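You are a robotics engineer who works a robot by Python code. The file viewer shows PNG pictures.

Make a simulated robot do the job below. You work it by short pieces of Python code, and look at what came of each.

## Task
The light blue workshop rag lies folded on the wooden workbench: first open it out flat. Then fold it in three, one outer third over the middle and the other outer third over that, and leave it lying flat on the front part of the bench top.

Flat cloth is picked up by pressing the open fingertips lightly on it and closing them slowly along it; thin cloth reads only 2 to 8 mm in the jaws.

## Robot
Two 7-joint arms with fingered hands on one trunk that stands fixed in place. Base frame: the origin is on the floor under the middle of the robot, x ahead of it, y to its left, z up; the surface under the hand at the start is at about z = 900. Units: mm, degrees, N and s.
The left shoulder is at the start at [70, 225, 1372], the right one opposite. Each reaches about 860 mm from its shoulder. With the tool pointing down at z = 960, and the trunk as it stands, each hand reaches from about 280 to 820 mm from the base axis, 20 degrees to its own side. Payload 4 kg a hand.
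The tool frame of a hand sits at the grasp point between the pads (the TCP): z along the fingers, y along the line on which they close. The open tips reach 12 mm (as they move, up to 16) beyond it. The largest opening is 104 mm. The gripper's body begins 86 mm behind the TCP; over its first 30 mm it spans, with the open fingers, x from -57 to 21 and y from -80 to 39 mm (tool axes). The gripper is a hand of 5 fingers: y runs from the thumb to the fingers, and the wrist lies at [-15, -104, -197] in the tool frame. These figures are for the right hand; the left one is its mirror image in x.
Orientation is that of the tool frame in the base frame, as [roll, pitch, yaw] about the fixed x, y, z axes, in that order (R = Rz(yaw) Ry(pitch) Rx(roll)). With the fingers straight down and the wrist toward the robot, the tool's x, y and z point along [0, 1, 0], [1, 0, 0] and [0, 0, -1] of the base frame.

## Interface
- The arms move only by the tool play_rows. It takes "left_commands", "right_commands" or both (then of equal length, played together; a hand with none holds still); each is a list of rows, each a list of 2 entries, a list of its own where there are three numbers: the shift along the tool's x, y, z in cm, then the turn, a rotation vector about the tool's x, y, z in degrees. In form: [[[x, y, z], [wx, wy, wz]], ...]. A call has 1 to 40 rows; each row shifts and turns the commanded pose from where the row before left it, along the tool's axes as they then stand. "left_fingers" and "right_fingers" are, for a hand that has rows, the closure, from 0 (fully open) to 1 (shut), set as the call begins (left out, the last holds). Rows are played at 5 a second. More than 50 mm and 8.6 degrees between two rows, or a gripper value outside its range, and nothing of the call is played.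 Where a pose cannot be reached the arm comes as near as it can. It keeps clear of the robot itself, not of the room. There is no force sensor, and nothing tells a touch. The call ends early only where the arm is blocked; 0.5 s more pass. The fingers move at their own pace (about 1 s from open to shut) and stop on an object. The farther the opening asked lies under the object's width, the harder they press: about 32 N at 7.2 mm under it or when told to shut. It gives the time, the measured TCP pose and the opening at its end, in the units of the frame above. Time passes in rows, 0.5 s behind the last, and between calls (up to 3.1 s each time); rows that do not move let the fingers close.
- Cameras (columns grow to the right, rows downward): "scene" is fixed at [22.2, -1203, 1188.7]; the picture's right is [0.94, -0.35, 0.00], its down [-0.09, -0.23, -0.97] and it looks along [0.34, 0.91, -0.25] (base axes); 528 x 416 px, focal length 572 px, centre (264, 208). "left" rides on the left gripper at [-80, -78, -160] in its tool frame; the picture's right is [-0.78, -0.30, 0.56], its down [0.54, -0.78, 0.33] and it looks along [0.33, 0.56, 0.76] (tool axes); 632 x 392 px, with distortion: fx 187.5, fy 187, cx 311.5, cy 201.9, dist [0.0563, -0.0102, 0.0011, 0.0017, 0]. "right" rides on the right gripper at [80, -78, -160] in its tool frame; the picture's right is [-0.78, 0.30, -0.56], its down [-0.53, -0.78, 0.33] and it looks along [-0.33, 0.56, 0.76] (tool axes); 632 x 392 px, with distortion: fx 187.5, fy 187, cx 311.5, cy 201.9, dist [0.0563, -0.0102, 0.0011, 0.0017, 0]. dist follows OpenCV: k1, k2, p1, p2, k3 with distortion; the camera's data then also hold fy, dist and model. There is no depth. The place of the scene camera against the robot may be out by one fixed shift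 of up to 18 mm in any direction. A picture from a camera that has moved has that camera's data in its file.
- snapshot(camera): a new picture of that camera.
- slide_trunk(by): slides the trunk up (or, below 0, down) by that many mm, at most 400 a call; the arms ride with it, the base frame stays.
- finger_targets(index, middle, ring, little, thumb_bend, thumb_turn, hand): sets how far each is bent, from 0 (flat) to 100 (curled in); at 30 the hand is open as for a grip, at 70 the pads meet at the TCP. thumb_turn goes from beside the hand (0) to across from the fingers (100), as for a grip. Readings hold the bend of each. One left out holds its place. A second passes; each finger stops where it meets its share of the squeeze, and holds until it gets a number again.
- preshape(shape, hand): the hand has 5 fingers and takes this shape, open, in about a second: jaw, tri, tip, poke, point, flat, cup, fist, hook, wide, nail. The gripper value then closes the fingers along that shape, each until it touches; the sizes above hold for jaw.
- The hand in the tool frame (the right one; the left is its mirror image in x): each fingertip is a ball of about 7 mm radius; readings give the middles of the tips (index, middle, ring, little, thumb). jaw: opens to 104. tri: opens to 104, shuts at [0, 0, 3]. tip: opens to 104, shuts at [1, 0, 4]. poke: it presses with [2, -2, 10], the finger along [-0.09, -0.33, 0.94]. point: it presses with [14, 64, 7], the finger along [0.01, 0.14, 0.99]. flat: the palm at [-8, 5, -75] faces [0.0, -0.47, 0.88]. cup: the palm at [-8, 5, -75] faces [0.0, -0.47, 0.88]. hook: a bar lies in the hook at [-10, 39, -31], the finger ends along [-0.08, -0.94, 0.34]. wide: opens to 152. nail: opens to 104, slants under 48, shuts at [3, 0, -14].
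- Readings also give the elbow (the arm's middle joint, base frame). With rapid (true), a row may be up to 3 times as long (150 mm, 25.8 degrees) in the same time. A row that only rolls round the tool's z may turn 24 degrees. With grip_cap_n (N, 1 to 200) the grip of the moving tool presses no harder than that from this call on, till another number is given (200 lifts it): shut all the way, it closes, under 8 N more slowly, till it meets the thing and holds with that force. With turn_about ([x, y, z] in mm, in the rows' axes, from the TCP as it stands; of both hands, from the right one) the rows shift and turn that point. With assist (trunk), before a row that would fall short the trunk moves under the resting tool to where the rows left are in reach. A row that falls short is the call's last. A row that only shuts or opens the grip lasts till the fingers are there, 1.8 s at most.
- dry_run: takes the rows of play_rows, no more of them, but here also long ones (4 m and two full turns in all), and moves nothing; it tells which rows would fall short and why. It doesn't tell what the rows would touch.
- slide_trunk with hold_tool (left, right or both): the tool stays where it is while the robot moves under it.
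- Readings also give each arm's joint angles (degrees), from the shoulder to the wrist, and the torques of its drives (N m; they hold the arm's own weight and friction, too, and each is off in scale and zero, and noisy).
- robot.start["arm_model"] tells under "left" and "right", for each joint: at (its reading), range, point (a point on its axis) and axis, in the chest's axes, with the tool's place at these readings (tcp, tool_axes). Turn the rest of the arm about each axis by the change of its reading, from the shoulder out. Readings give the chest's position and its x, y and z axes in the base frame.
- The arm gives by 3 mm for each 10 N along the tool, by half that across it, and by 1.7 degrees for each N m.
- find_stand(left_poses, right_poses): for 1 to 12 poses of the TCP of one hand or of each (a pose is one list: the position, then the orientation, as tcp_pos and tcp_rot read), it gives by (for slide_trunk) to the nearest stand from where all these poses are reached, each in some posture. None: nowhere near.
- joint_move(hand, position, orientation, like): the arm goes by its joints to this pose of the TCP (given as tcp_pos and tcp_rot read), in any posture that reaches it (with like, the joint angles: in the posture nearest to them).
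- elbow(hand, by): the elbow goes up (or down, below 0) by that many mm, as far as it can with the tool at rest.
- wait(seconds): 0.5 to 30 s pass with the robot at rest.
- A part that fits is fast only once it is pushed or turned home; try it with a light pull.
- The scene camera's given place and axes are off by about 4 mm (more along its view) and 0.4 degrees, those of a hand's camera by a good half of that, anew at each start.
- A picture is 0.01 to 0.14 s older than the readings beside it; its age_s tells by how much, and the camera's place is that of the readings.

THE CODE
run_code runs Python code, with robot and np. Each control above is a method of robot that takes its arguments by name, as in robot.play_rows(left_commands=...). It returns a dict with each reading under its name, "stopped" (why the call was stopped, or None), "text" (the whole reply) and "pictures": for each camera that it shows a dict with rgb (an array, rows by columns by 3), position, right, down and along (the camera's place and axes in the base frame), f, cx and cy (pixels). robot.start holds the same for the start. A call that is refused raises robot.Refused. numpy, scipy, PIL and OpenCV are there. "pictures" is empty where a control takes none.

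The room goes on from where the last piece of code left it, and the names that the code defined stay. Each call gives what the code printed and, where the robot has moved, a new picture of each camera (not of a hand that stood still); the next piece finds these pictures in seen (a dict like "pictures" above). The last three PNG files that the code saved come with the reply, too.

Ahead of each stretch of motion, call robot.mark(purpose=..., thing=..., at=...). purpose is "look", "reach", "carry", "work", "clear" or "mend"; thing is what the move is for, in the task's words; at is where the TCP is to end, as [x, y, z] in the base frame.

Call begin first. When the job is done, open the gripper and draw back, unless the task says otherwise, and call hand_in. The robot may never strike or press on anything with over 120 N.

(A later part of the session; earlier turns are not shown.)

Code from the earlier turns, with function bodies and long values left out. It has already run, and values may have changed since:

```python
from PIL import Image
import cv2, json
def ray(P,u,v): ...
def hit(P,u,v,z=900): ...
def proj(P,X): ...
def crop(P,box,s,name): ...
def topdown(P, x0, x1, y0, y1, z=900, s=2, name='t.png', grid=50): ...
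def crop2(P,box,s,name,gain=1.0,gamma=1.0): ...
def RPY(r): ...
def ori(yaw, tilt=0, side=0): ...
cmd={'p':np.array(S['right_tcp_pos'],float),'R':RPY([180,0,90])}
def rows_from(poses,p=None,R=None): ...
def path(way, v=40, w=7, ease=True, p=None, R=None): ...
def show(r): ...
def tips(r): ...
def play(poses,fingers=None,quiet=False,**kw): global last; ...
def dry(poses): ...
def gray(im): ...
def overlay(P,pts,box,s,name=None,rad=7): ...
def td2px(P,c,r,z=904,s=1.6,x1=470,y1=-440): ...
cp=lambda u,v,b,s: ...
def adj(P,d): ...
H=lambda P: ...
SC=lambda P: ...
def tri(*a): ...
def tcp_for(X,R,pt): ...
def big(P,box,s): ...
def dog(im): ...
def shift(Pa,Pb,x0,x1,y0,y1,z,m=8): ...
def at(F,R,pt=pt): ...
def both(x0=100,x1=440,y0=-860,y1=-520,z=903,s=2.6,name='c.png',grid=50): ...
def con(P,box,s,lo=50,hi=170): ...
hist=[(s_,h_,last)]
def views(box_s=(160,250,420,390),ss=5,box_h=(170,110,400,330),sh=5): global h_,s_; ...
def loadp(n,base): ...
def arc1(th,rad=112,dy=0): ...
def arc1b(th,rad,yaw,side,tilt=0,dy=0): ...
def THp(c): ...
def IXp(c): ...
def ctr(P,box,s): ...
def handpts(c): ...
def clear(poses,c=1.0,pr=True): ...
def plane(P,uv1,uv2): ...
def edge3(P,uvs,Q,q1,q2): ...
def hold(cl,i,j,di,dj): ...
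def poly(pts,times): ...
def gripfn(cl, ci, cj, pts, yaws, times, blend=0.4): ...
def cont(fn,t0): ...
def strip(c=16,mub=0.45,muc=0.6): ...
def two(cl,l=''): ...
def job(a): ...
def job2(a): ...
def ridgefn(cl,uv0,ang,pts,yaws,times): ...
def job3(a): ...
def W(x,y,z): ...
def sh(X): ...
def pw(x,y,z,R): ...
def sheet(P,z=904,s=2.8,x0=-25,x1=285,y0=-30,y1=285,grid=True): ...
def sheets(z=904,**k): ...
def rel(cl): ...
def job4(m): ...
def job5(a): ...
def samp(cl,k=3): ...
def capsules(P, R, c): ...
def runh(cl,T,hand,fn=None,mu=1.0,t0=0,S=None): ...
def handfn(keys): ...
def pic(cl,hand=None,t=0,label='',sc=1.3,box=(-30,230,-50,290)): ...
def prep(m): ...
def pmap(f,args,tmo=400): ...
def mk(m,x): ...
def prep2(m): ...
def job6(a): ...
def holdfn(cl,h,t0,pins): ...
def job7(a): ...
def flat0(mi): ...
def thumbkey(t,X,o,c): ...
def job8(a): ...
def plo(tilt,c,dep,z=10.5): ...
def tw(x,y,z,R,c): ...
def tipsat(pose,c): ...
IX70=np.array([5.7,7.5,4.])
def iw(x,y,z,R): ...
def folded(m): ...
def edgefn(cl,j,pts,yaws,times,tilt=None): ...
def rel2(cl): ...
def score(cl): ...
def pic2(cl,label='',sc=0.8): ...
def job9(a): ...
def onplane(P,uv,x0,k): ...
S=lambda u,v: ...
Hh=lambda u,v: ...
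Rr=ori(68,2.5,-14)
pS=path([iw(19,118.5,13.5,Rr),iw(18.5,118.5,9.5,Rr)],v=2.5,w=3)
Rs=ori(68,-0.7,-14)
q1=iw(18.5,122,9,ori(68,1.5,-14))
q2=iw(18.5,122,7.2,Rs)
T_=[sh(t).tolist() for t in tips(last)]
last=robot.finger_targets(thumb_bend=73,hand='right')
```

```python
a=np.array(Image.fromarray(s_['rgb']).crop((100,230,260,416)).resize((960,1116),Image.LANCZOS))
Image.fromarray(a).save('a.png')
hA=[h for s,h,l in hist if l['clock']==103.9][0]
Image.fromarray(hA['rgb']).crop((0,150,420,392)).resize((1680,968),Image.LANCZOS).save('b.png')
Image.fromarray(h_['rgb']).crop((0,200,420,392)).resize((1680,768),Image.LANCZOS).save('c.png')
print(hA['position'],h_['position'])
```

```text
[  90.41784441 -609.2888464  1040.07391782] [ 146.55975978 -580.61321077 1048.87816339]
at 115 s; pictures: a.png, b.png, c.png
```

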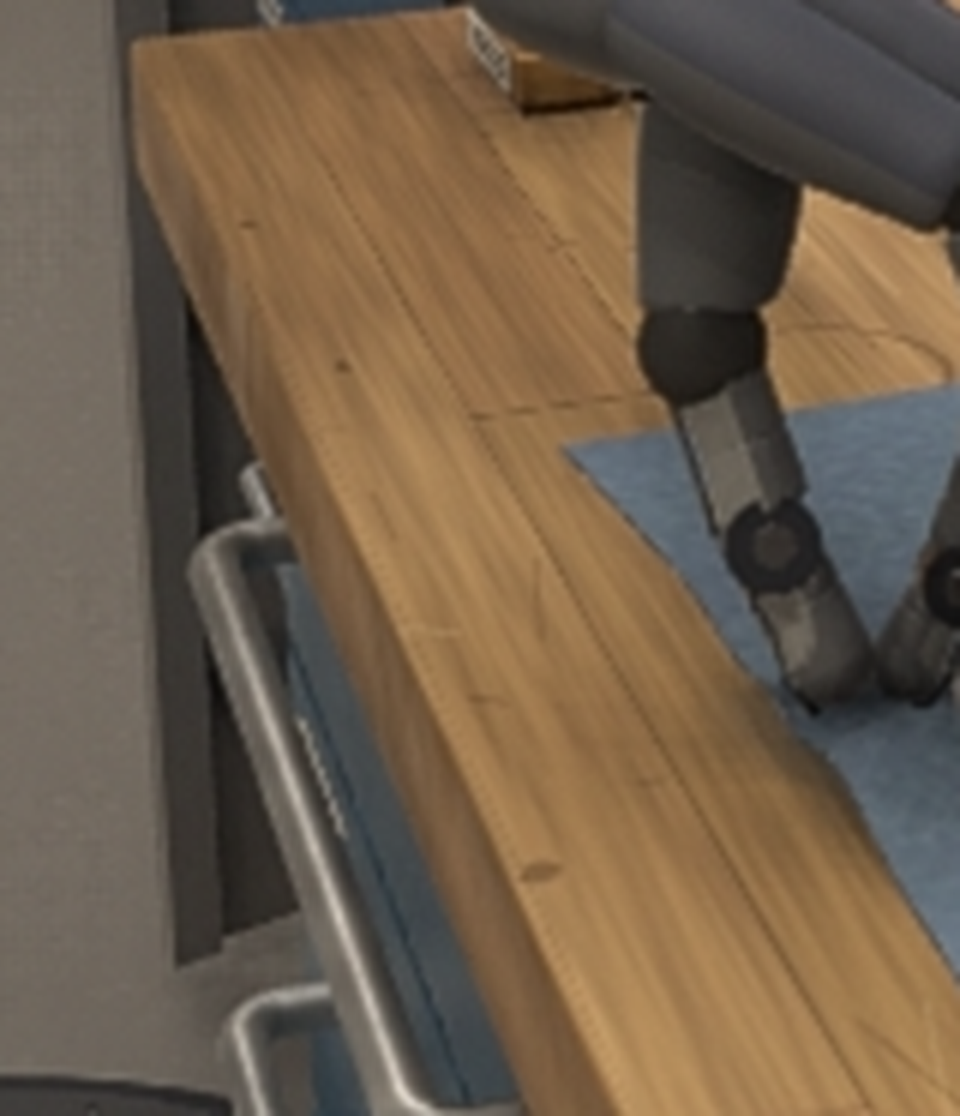

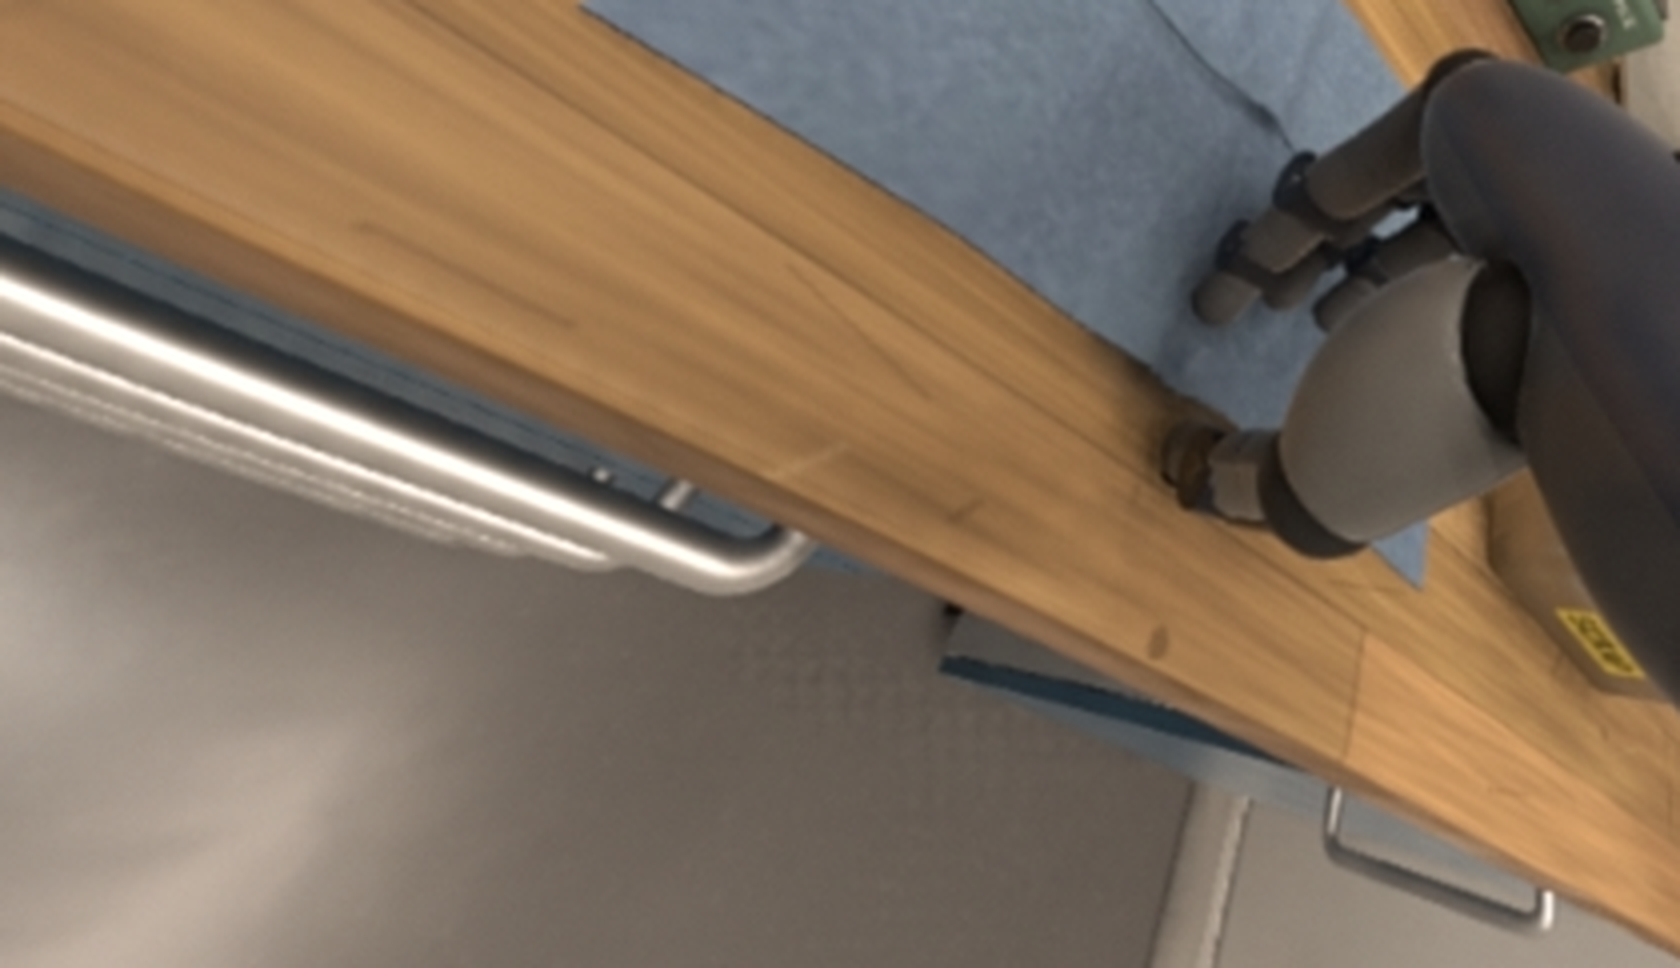

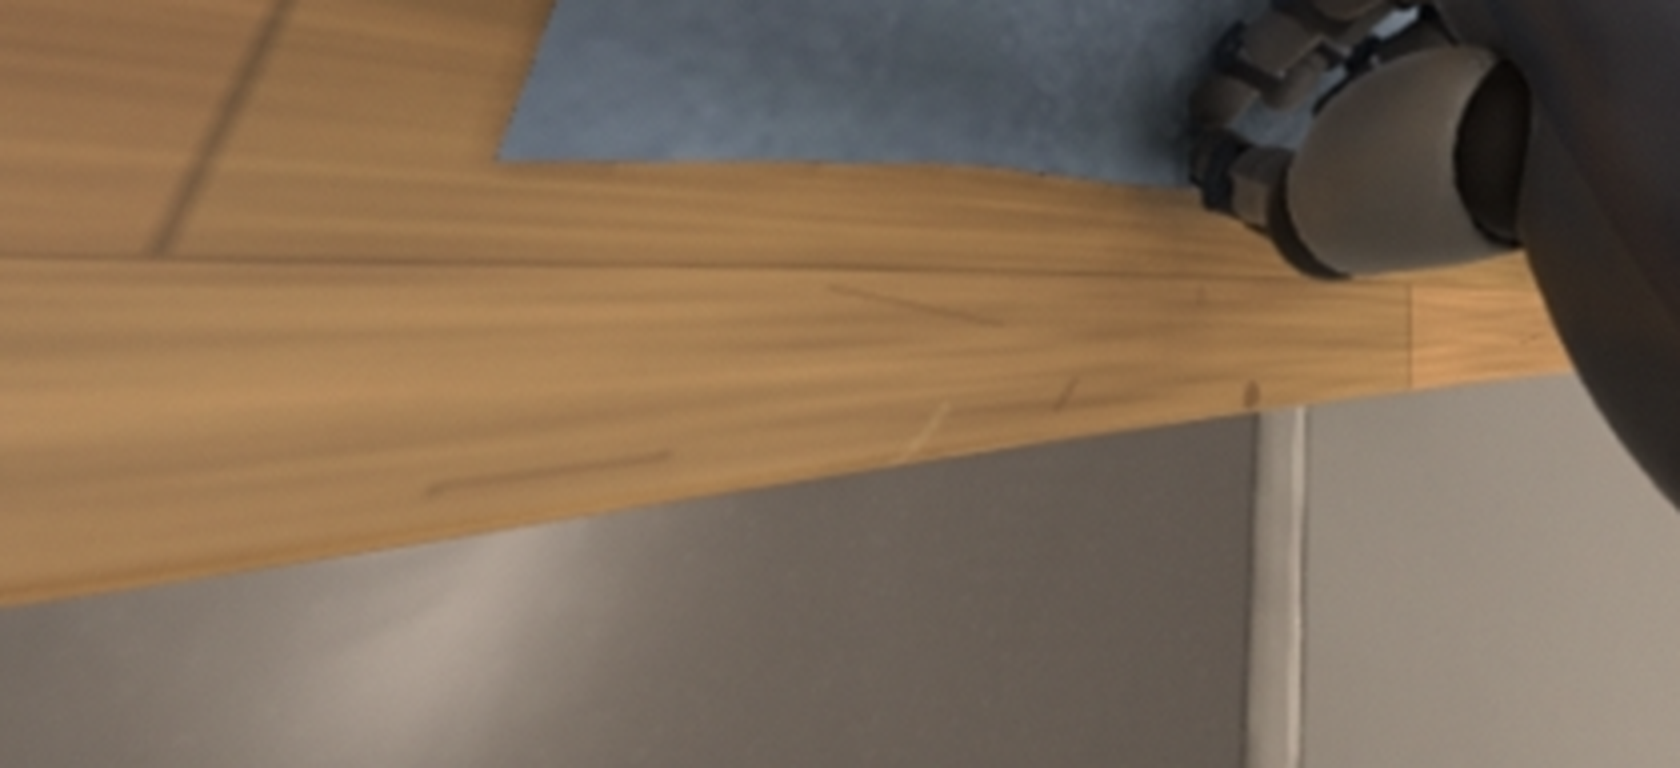

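```python
print('now',[hit(h_,*cp(u,v,(0,200),4),900).round(1).tolist() for u,v in ((0,604),(600,515),(1000,452),(1260,412),(1560,371))])
print('A',[hit(hA,*cp(u,v,(0,150),4),900).round(1).tolist() for u,v in ((0,128),(400,312),(770,487),(1100,645),(1345,770))])
print('scene',[hit(s_,*cp(u,v,(100,230),6),900).round(1).tolist() for u,v in ((135,50),(300,430),(400,645),(500,870),(610,1110))])
print('handle end',tri((s_,cp(410,1105,(100,230),6)),(hA,cp(730,570,(0,150),4))))
print('knot',tri((s_,cp(540,873,(100,230),6)),(hA,cp(1158,642,(0,150),4)),(h_,cp(1252,394,(0,200),4))))
print(tips(last).round(1),W(-3.5,126,0))
```

```text
now [[110.9, -565.2, 900.0], [110.5, -610.5, 900.0], [110.1, -670.3, 900.0], [110.4, -744.3, 900.0], [111.4, -931.8, 900.0]]
A [[111.7, -568.0, 900.0], [111.9, -601.3, 900.0], [111.4, -649.9, 900.0], [111.6, -722.8, 900.0], [111.7, -813.8, 900.0]]
scene [[113.3, -276.6, 900.0], [111.2, -552.8, 900.0], [111.5, -653.0, 900.0], [111.1, -732.9, 900.0], [111.2, -799.6, 900.0]]
handle end (array([ 105.4, -675.4,  823.6]), [0.2, 0.2])
knot (array([ 116.1, -737.9,  901.5]), [0.4, 1.2, 1.4])
[[ 186.1 -710.6  907.7]
 [ 193.8 -733.4  912.6]
 [ 188.1 -747.   919.5]
 [ 186.7 -758.8  936.1]
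 [ 172.7 -711.1  911.9]] [ 162.787  -713.1375  902.    ]
at 115 s; pictures: none, as the robot has not moved
```

```python
I0=cmd['p']+cmd['R'].apply(IX70); print(I0.round(1))
def ib(X,R): return (tcp_for(X,R,IX70),R)
I1=I0+[-67,0,-0.6]
pT=[ib(I0+[0,0,-0.6],Rs)]+path([ib(I1,Rs)],v=12,p=ib(I0+[0,0,-0.6],Rs)[0],R=Rs)
Rt=ori(70,28,-14)
pU=path([ib(I1+[-1.5,0,0.3],Rt)],w=5.5,p=pT[-1][0],R=Rs)
d=robot.dry_run(right_commands=rows_from(pT+pU)); print(len(pT),len(pU),d['text'][:300]); assert 'every row is in reach' in d['text']; assert clear(pT+pU,0.7)>15
for q in ([0,-40,3.5],[0,-52,-16],[0,-62,-60],[-18,-80,-86],[80,-78,-160],[-15,-104,-197]): print(q,(pU[-1][0]+Rt.apply(q)).round())
robot.mark(purpose='carry',thing='the rag, to the front edge of the bench',at=[float(v) for v in pT[-1][0]])
play(pT); print(tips(last).round(1).tolist())
views(box_s=(120,270,420,416),ss=6,box_h=(100,0,400,330),sh=3); sheets()
```

```text
[ 185.1 -714.7  909.2]
9 7 every row is in reach
right fingertips at the last pose, as now bent (base frame): [[117.0, -711.0, 908.0], [122.0, -732.0, 920.0], [114.0, -745.0, 927.0], [104.0, -754.0, 942.0], [104.0, -712.0, 906.0]]
{}
[0, -40, 3.5] [  75. -705.  888.]
[0, -52, -16] [  58. -694.  899.]
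[0, -62, -60] [  34. -674.  932.]
[-18, -80, -86] [   3. -674.  950.]
[80, -78, -160] [  22. -561.  993.]
[-15, -104, -197] [ -54. -622. 1033.]
t 117.0 stopped None tcp [109.8, -713.7, 915.3] [-179.1, 13.8, 68.4] w 0.0 cmd [ 109.5 -716.2  914. ]
  joints [-51.0, 28.7, 57.2, 85.2, 68.9, -40.5, -41.9] elbow [-142.6, -397.1, 1189.6] chest [-1.0, 0.9, 1373.5]
  torq [-6.61, 8.32, 5.98, 2.79, 0.03, 0.3, -0.24] bend [69.0, 58.0, 58.0, 58.0, 74.0, 100.0]
  tips(base) [[119.1, -711.5, 910.0], [126.7, -733.5, 914.3], [121.1, -747.2, 921.1], [119.9, -759.1, 937.7], [107.1, -712.2, 913.6]]
[[119.1, -711.5, 910.0], [126.7, -733.5, 914.3], [121.1, -747.2, 921.1], [119.9, -759.1, 937.7], [107.1, -712.2, 913.6]]
at 117 s; pictures: scene, right, a.png, b.png, c.png
```

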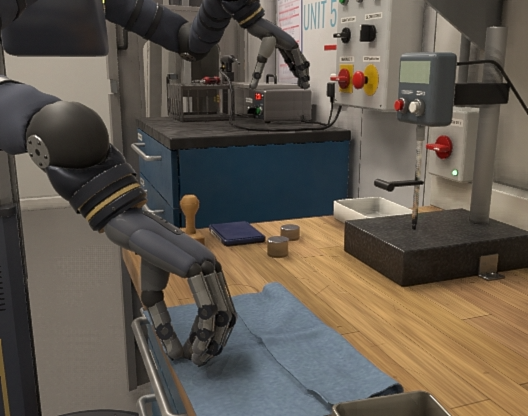

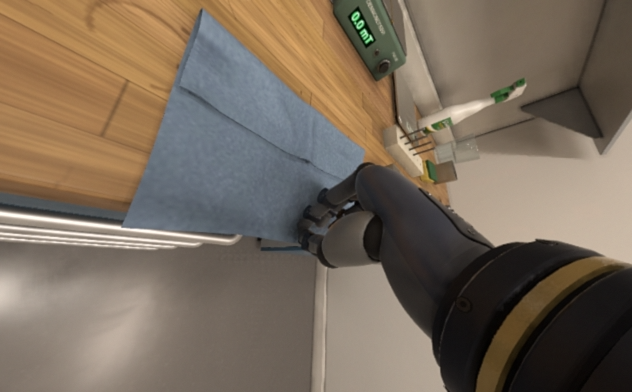

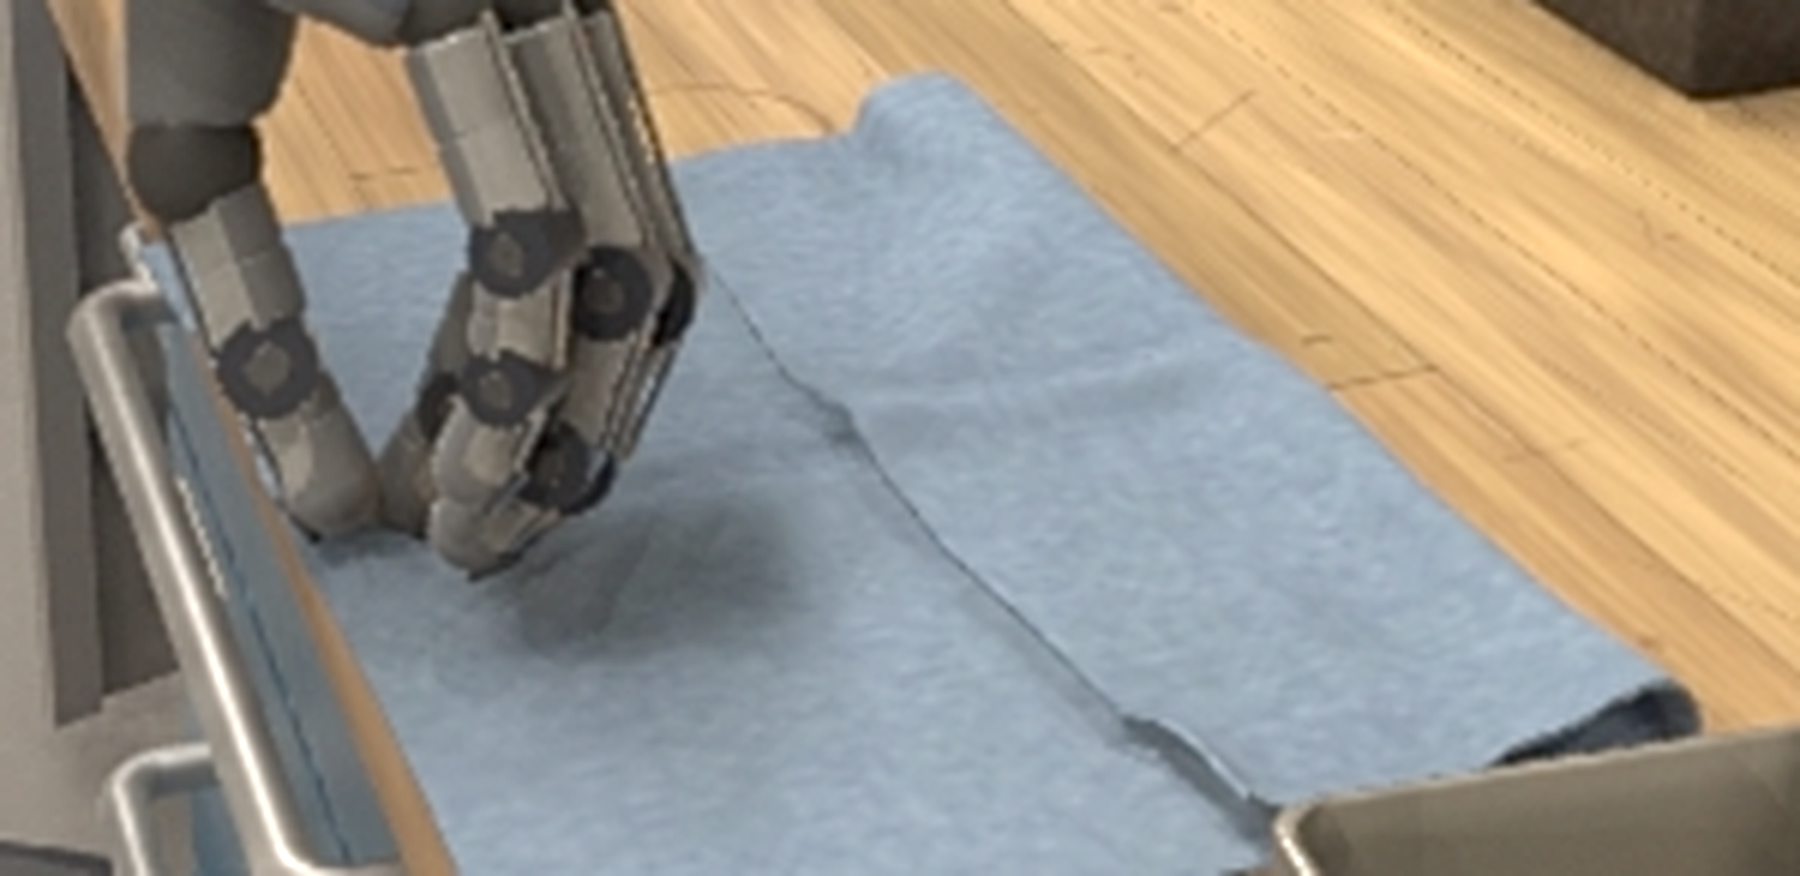

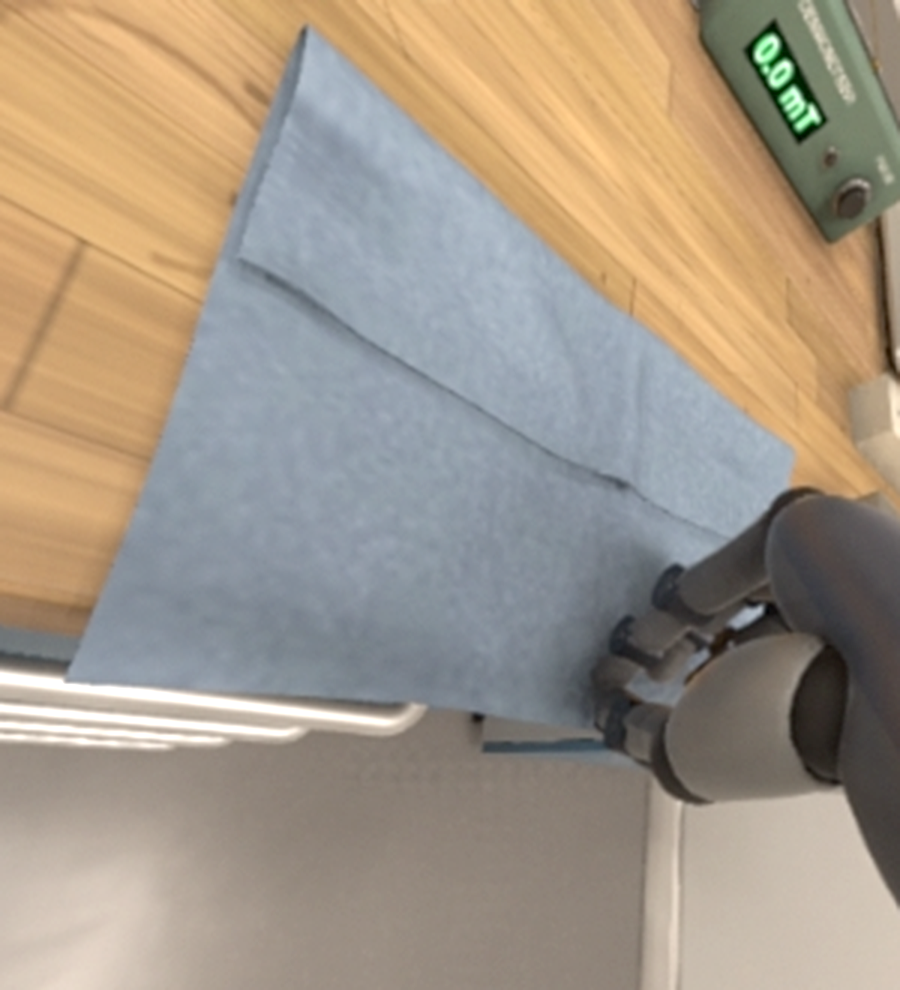

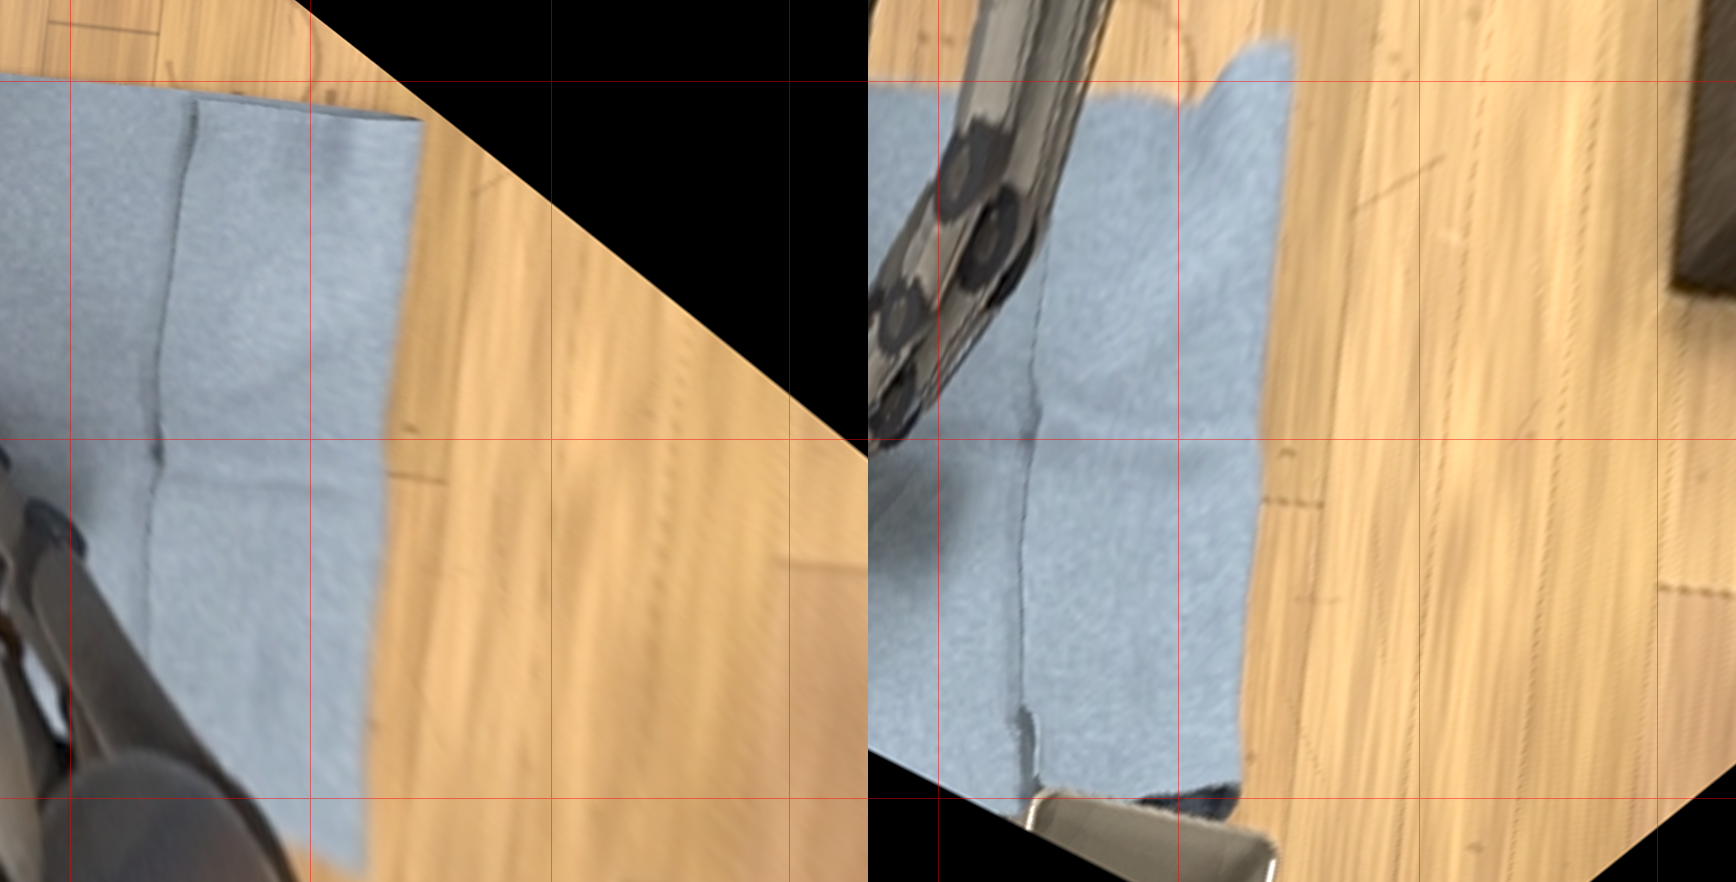

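```python
print('D',hit(h_,*cp(68,680,(100,0),3),902).round(1),'edge',[hit(h_,*cp(u,v,(100,0),3),902).round(1).tolist() for u,v in ((300,695),(480,714),(585,727))])
J0=cmd['p']+cmd['R'].apply(IX70)
Rt=ori(70,27,-14)
pU=path([ib(J0+[1,0,4],ori(68,3,-14)),ib(J0+[7,0,5],ori(69,14,-14)),ib(J0+[11,0,3],ori(70,24,-14)),ib(J0+[11,0,-1.2],Rt)],v=3.5,w=5)
pV=path([ib(J0+[1,0,-1.2],Rt)],v=4,p=pU[-1][0],R=Rt)
for p in pU+pV: print((p[0]+p[1].apply([-1,-40,3.5])).round(),end=' ')
d=robot.dry_run(right_commands=rows_from(pU+pV)); print(len(pU),len(pV),d['text'][:30]); assert 'every row is in reach' in d['text']
robot.mark(purpose='reach',thing='overhanging front edge of the rag',at=[float(v) for v in pV[-1][0]])
last=robot.finger_targets(index=69,thumb_bend=45,hand='right'); print(last['right_fingertips'][4])
play(pU+pV); print(last['right_fingertips'],tips(last).round(1).tolist())
views(box_s=(110,300,250,410),ss=10,box_h=(200,180,360,320),sh=6)
```

```text
D [  97.  -583.1  902. ] edge [[99.8, -619.6, 902.0], [101.5, -665.8, 902.0], [102.5, -705.7, 902.0]]
[  72. -703.  912.] [  73. -703.  912.] [  75. -703.  909.] [  78. -704.  906.] [  81. -704.  902.] [  84. -705.  898.] [  85. -706.  893.] [  86. -706.  890.] [  86. -706.  888.] [  85. -706.  888.] [  81. -706.  888.] [  78. -706.  888.] [  76. -706.  888.] 9 4 every row is in reach
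right fi
[0.3, -28.6, 4.8]
t 121.2 stopped None tcp [109.4, -713.6, 908.5] [152.6, 12.3, 63.5] w 35.4 cmd [ 109.  -715.9  908.7]
  joints [-36.2, 14.6, 70.9, 74.6, 106.0, -43.1, -94.4] elbow [-111.0, -323.6, 1114.6] chest [-0.8, 0.3, 1372.6]
  torq [-6.69, 9.14, 4.94, 5.37, 0.74, 0.07, -0.2] bend [67.0, 58.0, 58.0, 58.0, 48.0, 100.0]
  tips(base) [[122.2, -712.2, 906.7], [124.9, -732.2, 918.3], [116.7, -744.9, 924.3], [108.2, -754.1, 940.5], [76.1, -701.7, 887.8]]
[[7.2, 9.5, 5.2], [-11.6, 23.1, 3.5], [-27.6, 22.9, 0.4], [-42.7, 25.9, -13.0], [0.3, -40.9, 2.6]] [[122.2, -712.2, 906.7], [124.9, -732.2, 918.3], [116.7, -744.9, 924.3], [108.2, -754.1, 940.5], [76.1, -701.7, 887.8]]
at 121 s; pictures: scene, right, a.png, b.png
```

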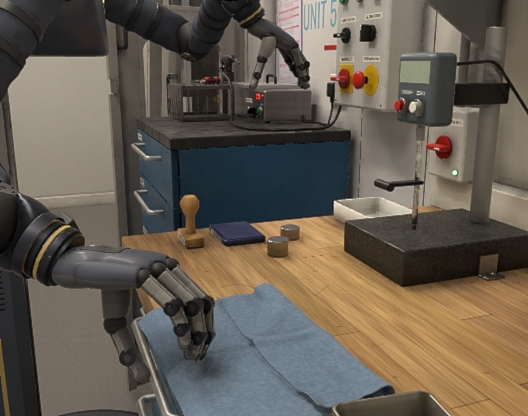

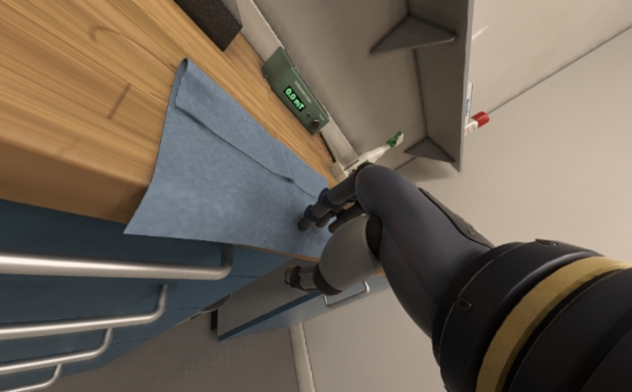

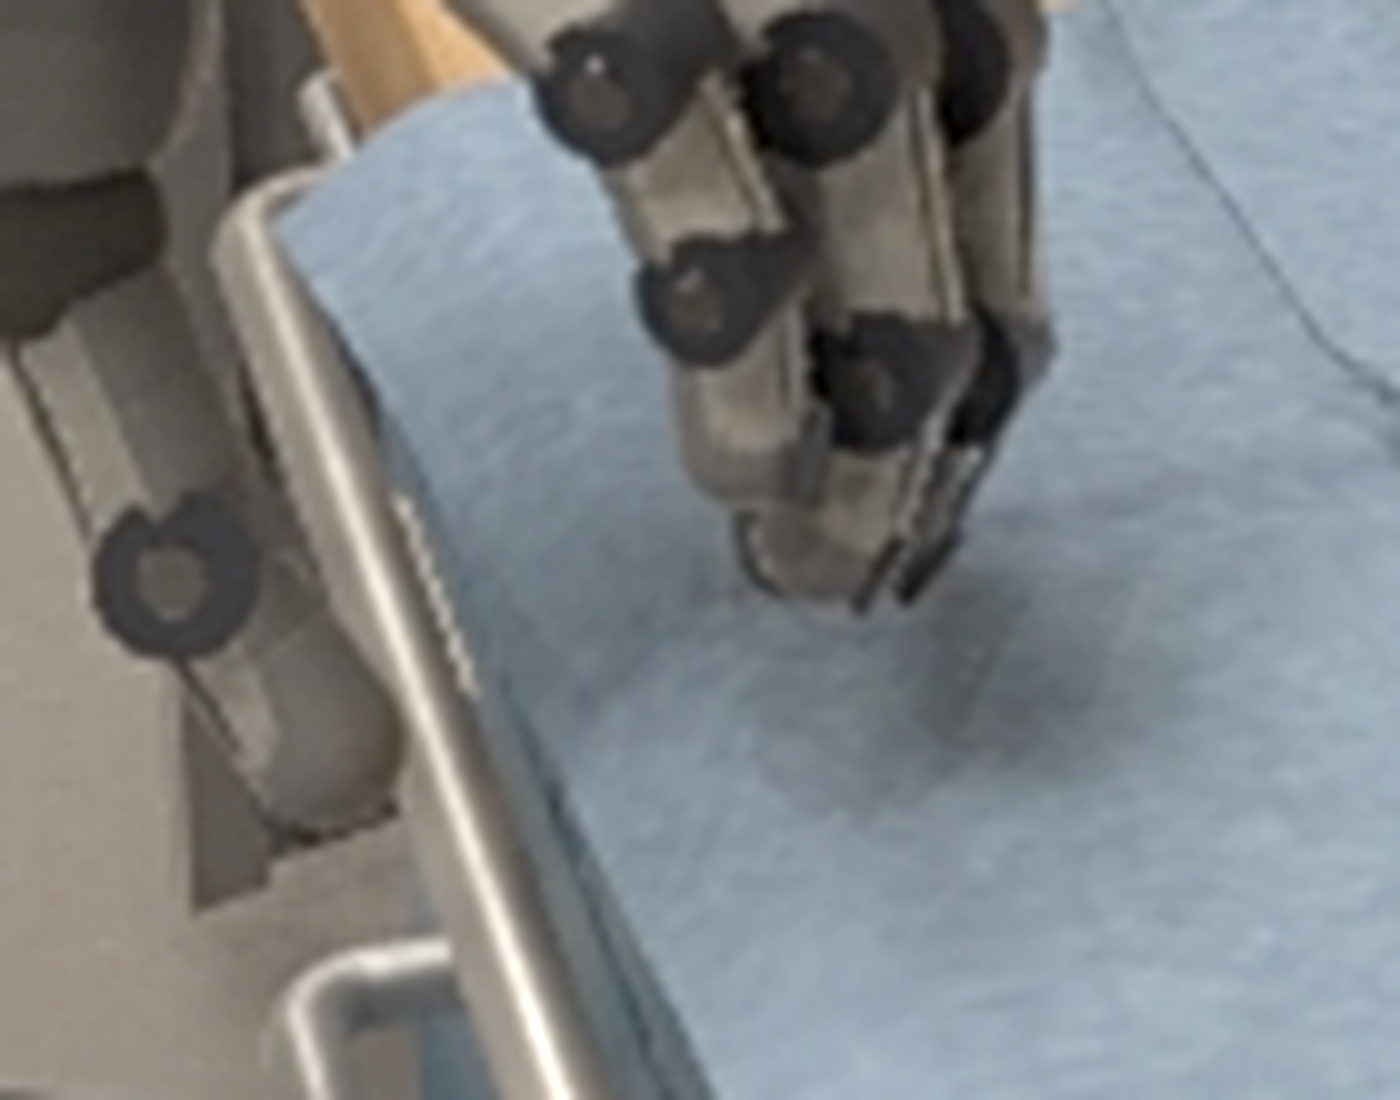

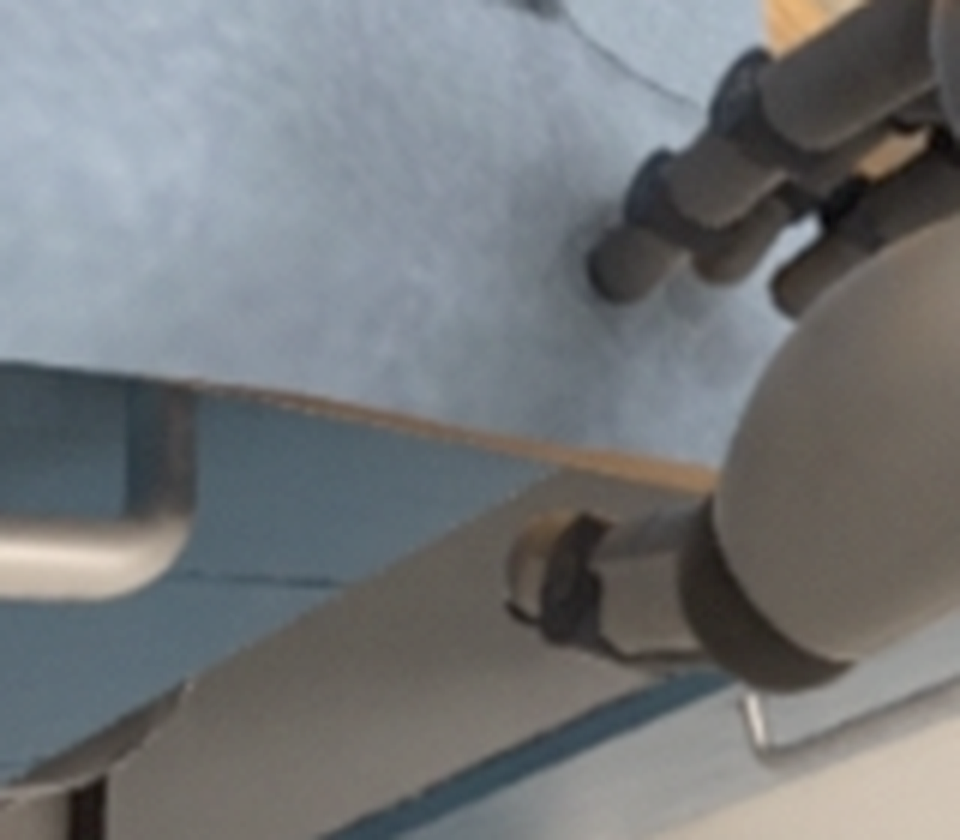

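```python
S=lambda u,v:cp(u,v,(110,300),10); Hh=lambda u,v:cp(u,v,(200,180),6)
Image.fromarray(con(s_,(120,310,210,416),11,40,170)).save('a.png')
print(edge3(h_,[Hh(200,381),Hh(340,398),Hh(480,432),Hh(540,442),Hh(600,452),Hh(700,471)],s_,S(440,560),S(640,940)))
print('D',tri((s_,S(275,228)),(h_,(124.5,233))))
for t in tips(last)[[0,4]]: print(proj(s_,t),proj(h_,t))
print('thumb',tri((s_,S(325,745)),(h_,Hh(560,568))))
```

```text
[[91.4, -636.2, 893.7], [91.5, -653.8, 896.0], [97.4, -689.7, 886.6], [98.8, -705.4, 885.4], [100.3, -723.6, 884.2], [104.9, -765.7, 879.1]]
D (array([  89.7, -585.2,  889.4]), [1.2, 1.2])
[[189.03073901 355.43521356]] [[304.43419059 224.21837455]]
[[140.1866769  376.53774301]] [[293.82604589 275.48211336]]
thumb (array([  77.5, -699.7,  888.7]), [0.7, 0.7])
at 121 s; pictures: a.png
```

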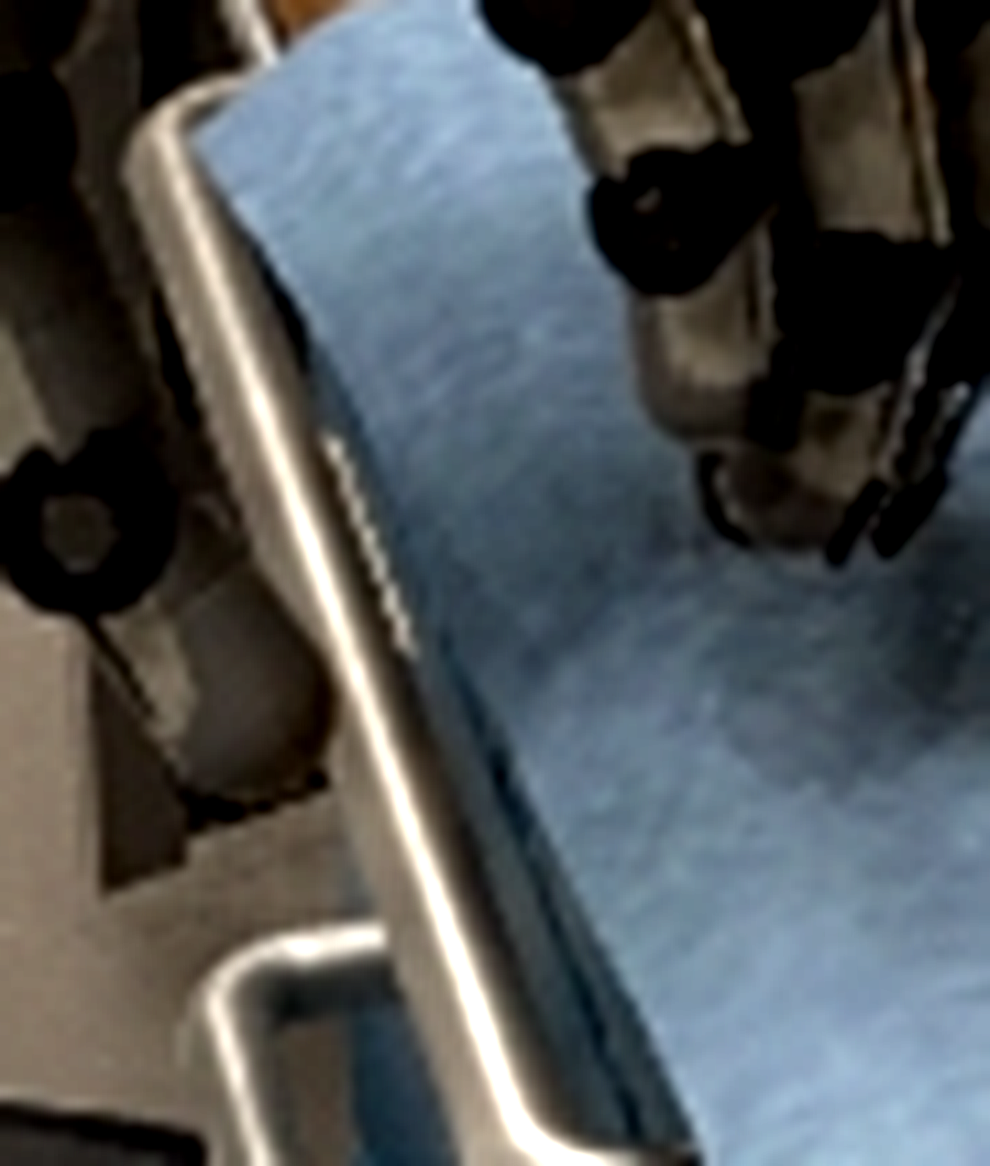

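```python
fr=[robot.snapshot(camera='scene')['pictures']['scene']['rgb'].astype(float) for _ in range(6)]
av=dict(s_); av['rgb']=np.mean(fr,0).astype(np.uint8)
box=(130,315,200,416); sc=11
im=con(av,box,sc,40,150).copy()
for z,x,col in ((896,92.5,(255,0,0)),(885,99,(255,255,0))):
    for y in (-660,-680,-705,-730,-755):
        u,v=proj(s_,np.array([x-0.035*(y+705),y,z]))[0]; cv2.circle(im,(int((u+0.5-box[0])*sc),int((v+0.5-box[1])*sc)),3,col,-1)
Image.fromarray(np.hstack([con(av,box,sc,40,150),im])).save('a.png')
```

```text
at 121 s; pictures: a.png
```

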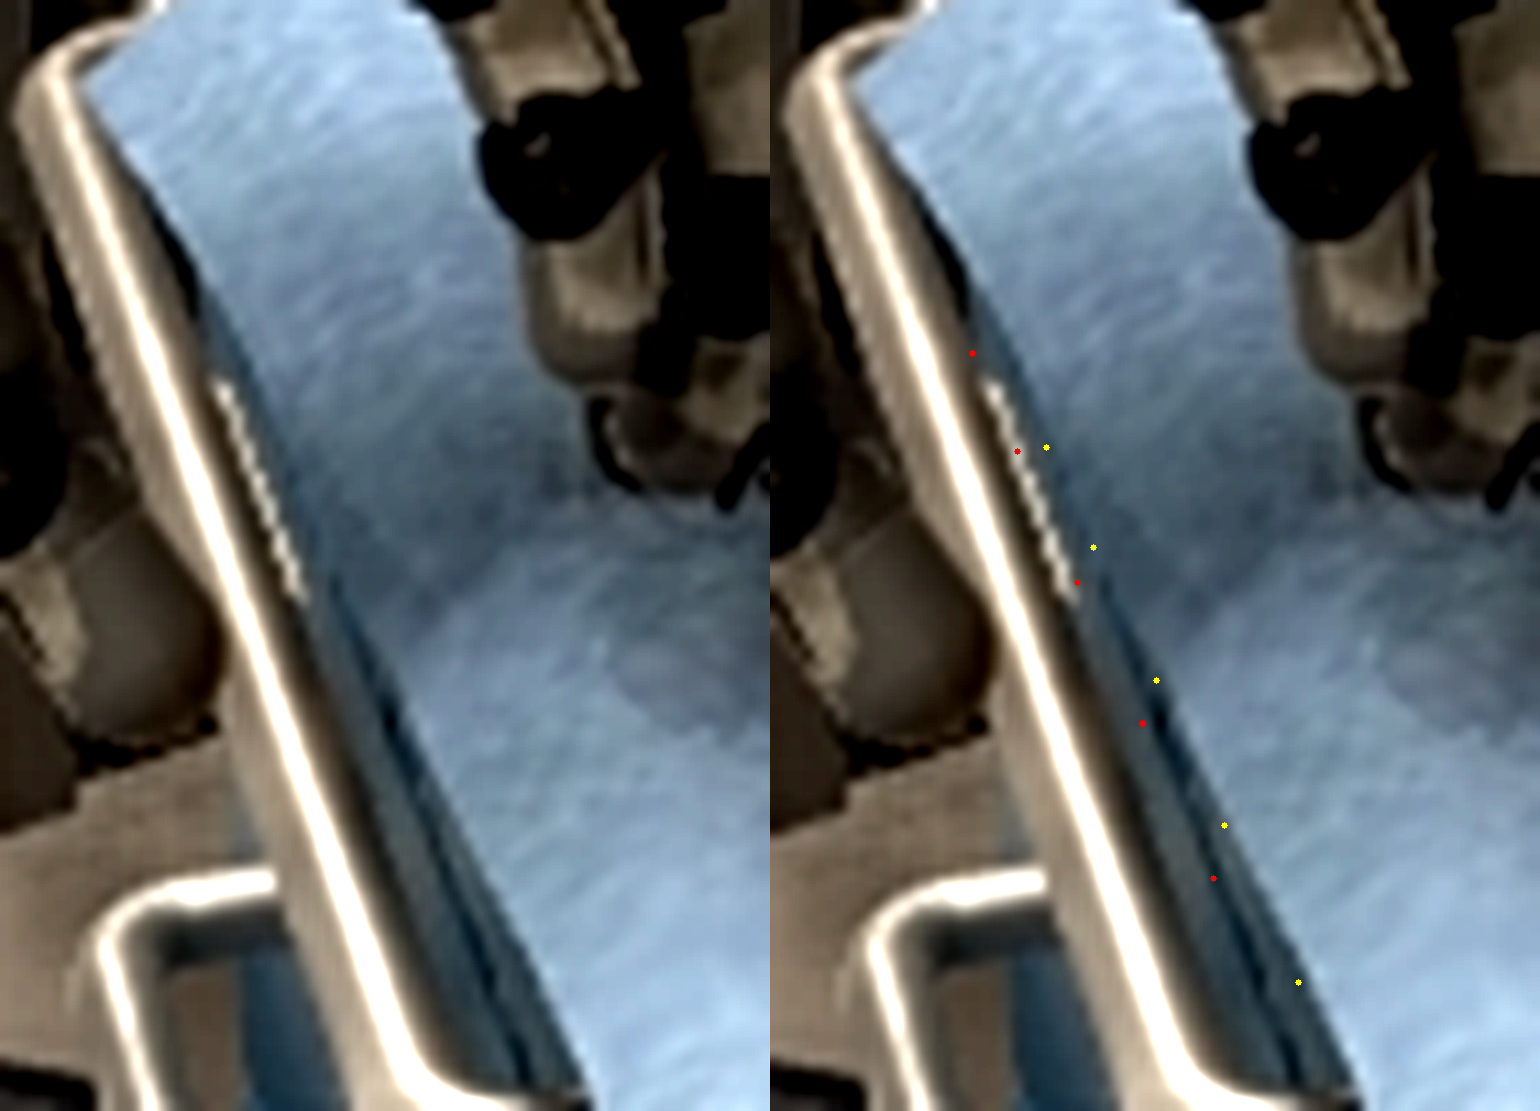

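```python
Image.fromarray(con(h_,(250,205,330,285),11,70,150)).save('a.png')
for hu in (540,575,600):
    for q in ((385,660),(400,690),(415,715)):
        print(hu,q,tri((s_,cp(*q,(130,315),11)),(h_,Hh(hu,442+(hu-540)/6))))
for q in ((385,660),(400,690),(415,715)):
    o,d=ray(s_,*cp(*q,(130,315),11)); print((o+d*(-717-o[1])/d[1]).round(1))
```

```text
540 (385, 660) (array([  98.7, -704.3,  886.5]), [0.5, 0.5])
540 (400, 690) (array([  99.6, -706.6,  884.7]), [0.3, 0.3])
540 (415, 715) (array([ 100.5, -708.6,  883.2]), [0.2, 0.2])
575 (385, 660) (array([  97.5, -709.5,  889.3]), [0.8, 0.8])
575 (400, 690) (array([  98.4, -711.8,  887.7]), [0.6, 0.6])
575 (415, 715) (array([  99.3, -713.9,  886.2]), [0.6, 0.6])
600 (385, 660) (array([  96.6, -713.3,  891.5]), [1.0, 1.0])
600 (400, 690) (array([  97.5, -715.7,  889.8]), [0.9, 0.9])
600 (415, 715) (array([  98.4, -717.7,  888.4]), [0.8, 0.8])
[  96.9 -717.   894.2]
[  98.1 -717.   891. ]
[  99.3 -717.   888.4]
at 121 s; pictures: a.png
```

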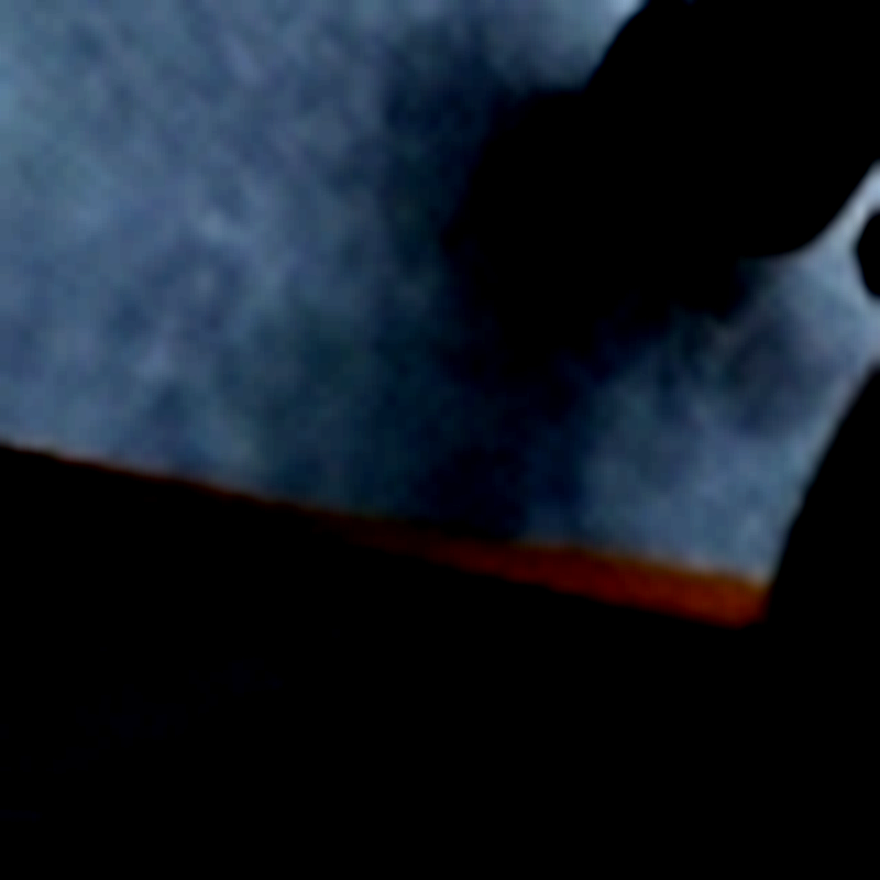

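```python
def tb(X,R,c): return (tcp_for(X,R,THp(c)),R)
def tipsb(pose,c):
    g=7.4+52*(1-c); return [(pose[0]+pose[1].apply(q)).round(1).tolist() for q in ([0,-g,3],[5.7,g,4],[-11.3,g,4])]
Ru=ori(70,32,-14)
print(tipsb((cmd['p'],cmd['R']),0.55))
pW=path([tb((81,-707,883),ori(70,30,-14),0.55),tb((87,-709,879),Ru,0.55),tb((99.5,-710,879.5),Ru,0.55)],v=6,w=3)
for p in pW: print(tipsb(p,0.55))
Rv=ori(70,3,-14)
pX=path([tb((100,-710,893),ori(70,19,-14),0.55),tb((102,-710,911),Rv,0.55)],v=7,w=5,p=pW[-1][0],R=Ru)
for p in pX: print(tipsb(p,0.55))
d=robot.dry_run(right_commands=rows_from(pW+pX)); print(len(pW),len(pX),d['text'][:30]); assert 'every row is in reach' in d['text']
robot.mark(purpose='reach',thing='overhanging front edge of the rag',at=[float(v) for v in pW[-1][0]])
play(pW,fingers=0.55); print(last['right_fingertips'],tips(last).round(1).tolist())
views(box_s=(110,300,250,410),ss=10,box_h=(200,180,360,320),sh=6)
```

```text
[[84.2, -707.6, 892.1], [138.6, -721.8, 918.0], [131.2, -736.7, 921.6]]
[[82.4, -707.2, 889.4], [136.4, -721.3, 916.0], [129.0, -736.1, 919.7]]
[[81.2, -707.1, 885.0], [134.6, -720.9, 913.0], [127.1, -735.7, 916.6]]
[[83.1, -707.8, 881.0], [135.8, -721.4, 910.6], [128.1, -736.1, 914.1]]
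[[88.5, -709.3, 879.2], [140.5, -722.6, 909.9], [132.8, -737.4, 913.4]]
[[93.1, -709.8, 879.3], [145.2, -723.1, 909.9], [137.5, -737.9, 913.4]]
[[97.4, -710.1, 879.5], [149.5, -723.4, 910.1], [141.8, -738.2, 913.6]]
[[99.8, -710.1, 879.7], [151.9, -723.4, 910.4], [144.2, -738.2, 913.9]]
[[99.8, -710.1, 881.7], [152.9, -723.8, 910.5], [145.3, -738.6, 914.0]]
[[99.9, -710.1, 885.5], [154.6, -724.4, 910.6], [147.3, -739.3, 914.3]]
[[100.2, -710.1, 890.0], [156.5, -725.0, 910.8], [149.4, -740.0, 914.6]]
[[100.5, -710.1, 894.8], [158.2, -725.5, 911.0], [151.4, -740.6, 915.0]]
[[100.9, -710.1, 899.6], [159.6, -725.8, 911.3], [153.1, -741.0, 915.3]]
[[101.5, -710.1, 904.5], [160.8, -726.1, 911.5], [154.6, -741.4, 915.6]]
[[102.0, -710.1, 908.7], [161.7, -726.2, 911.8], [155.7, -741.6, 915.8]]
[[102.4, -710.1, 911.0], [162.1, -726.2, 911.9], [156.3, -741.7, 916.0]]
7 8 every row is in reach
right fi
t 122.9 stopped None tcp [123.7, -715.5, 898.1] [147.5, 11.7, 62.4] w 47.2 cmd [ 123.2 -717.8  898.5]
  joints [-30.7, 14.3, 73.3, 69.4, 109.9, -46.2, -102.7] elbow [-85.9, -325.7, 1099.4] chest [-0.7, 0.1, 1372.6]
  torq [-5.35, 10.46, 4.16, 5.96, 0.89, -0.01, -0.14] bend [52.0, 52.0, 52.0, 52.0, 52.0, 100.0]
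  tips(base) [[152.9, -721.1, 909.6], [144.9, -735.4, 913.7], [135.9, -747.9, 920.3], [125.6, -757.6, 934.4], [99.2, -707.6, 878.7]]
[[6.0, 31.0, 4.3], [-10.8, 31.0, 3.5], [-27.1, 31.0, -0.5], [-43.0, 33.0, -12.4], [-0.3, -32.1, 3.1]] [[152.9, -721.1, 909.6], [144.9, -735.4, 913.7], [135.9, -747.9, 920.3], [125.6, -757.6, 934.4], [99.2, -707.6, 878.7]]
at 123 s; pictures: scene, right, a.png, b.png
```

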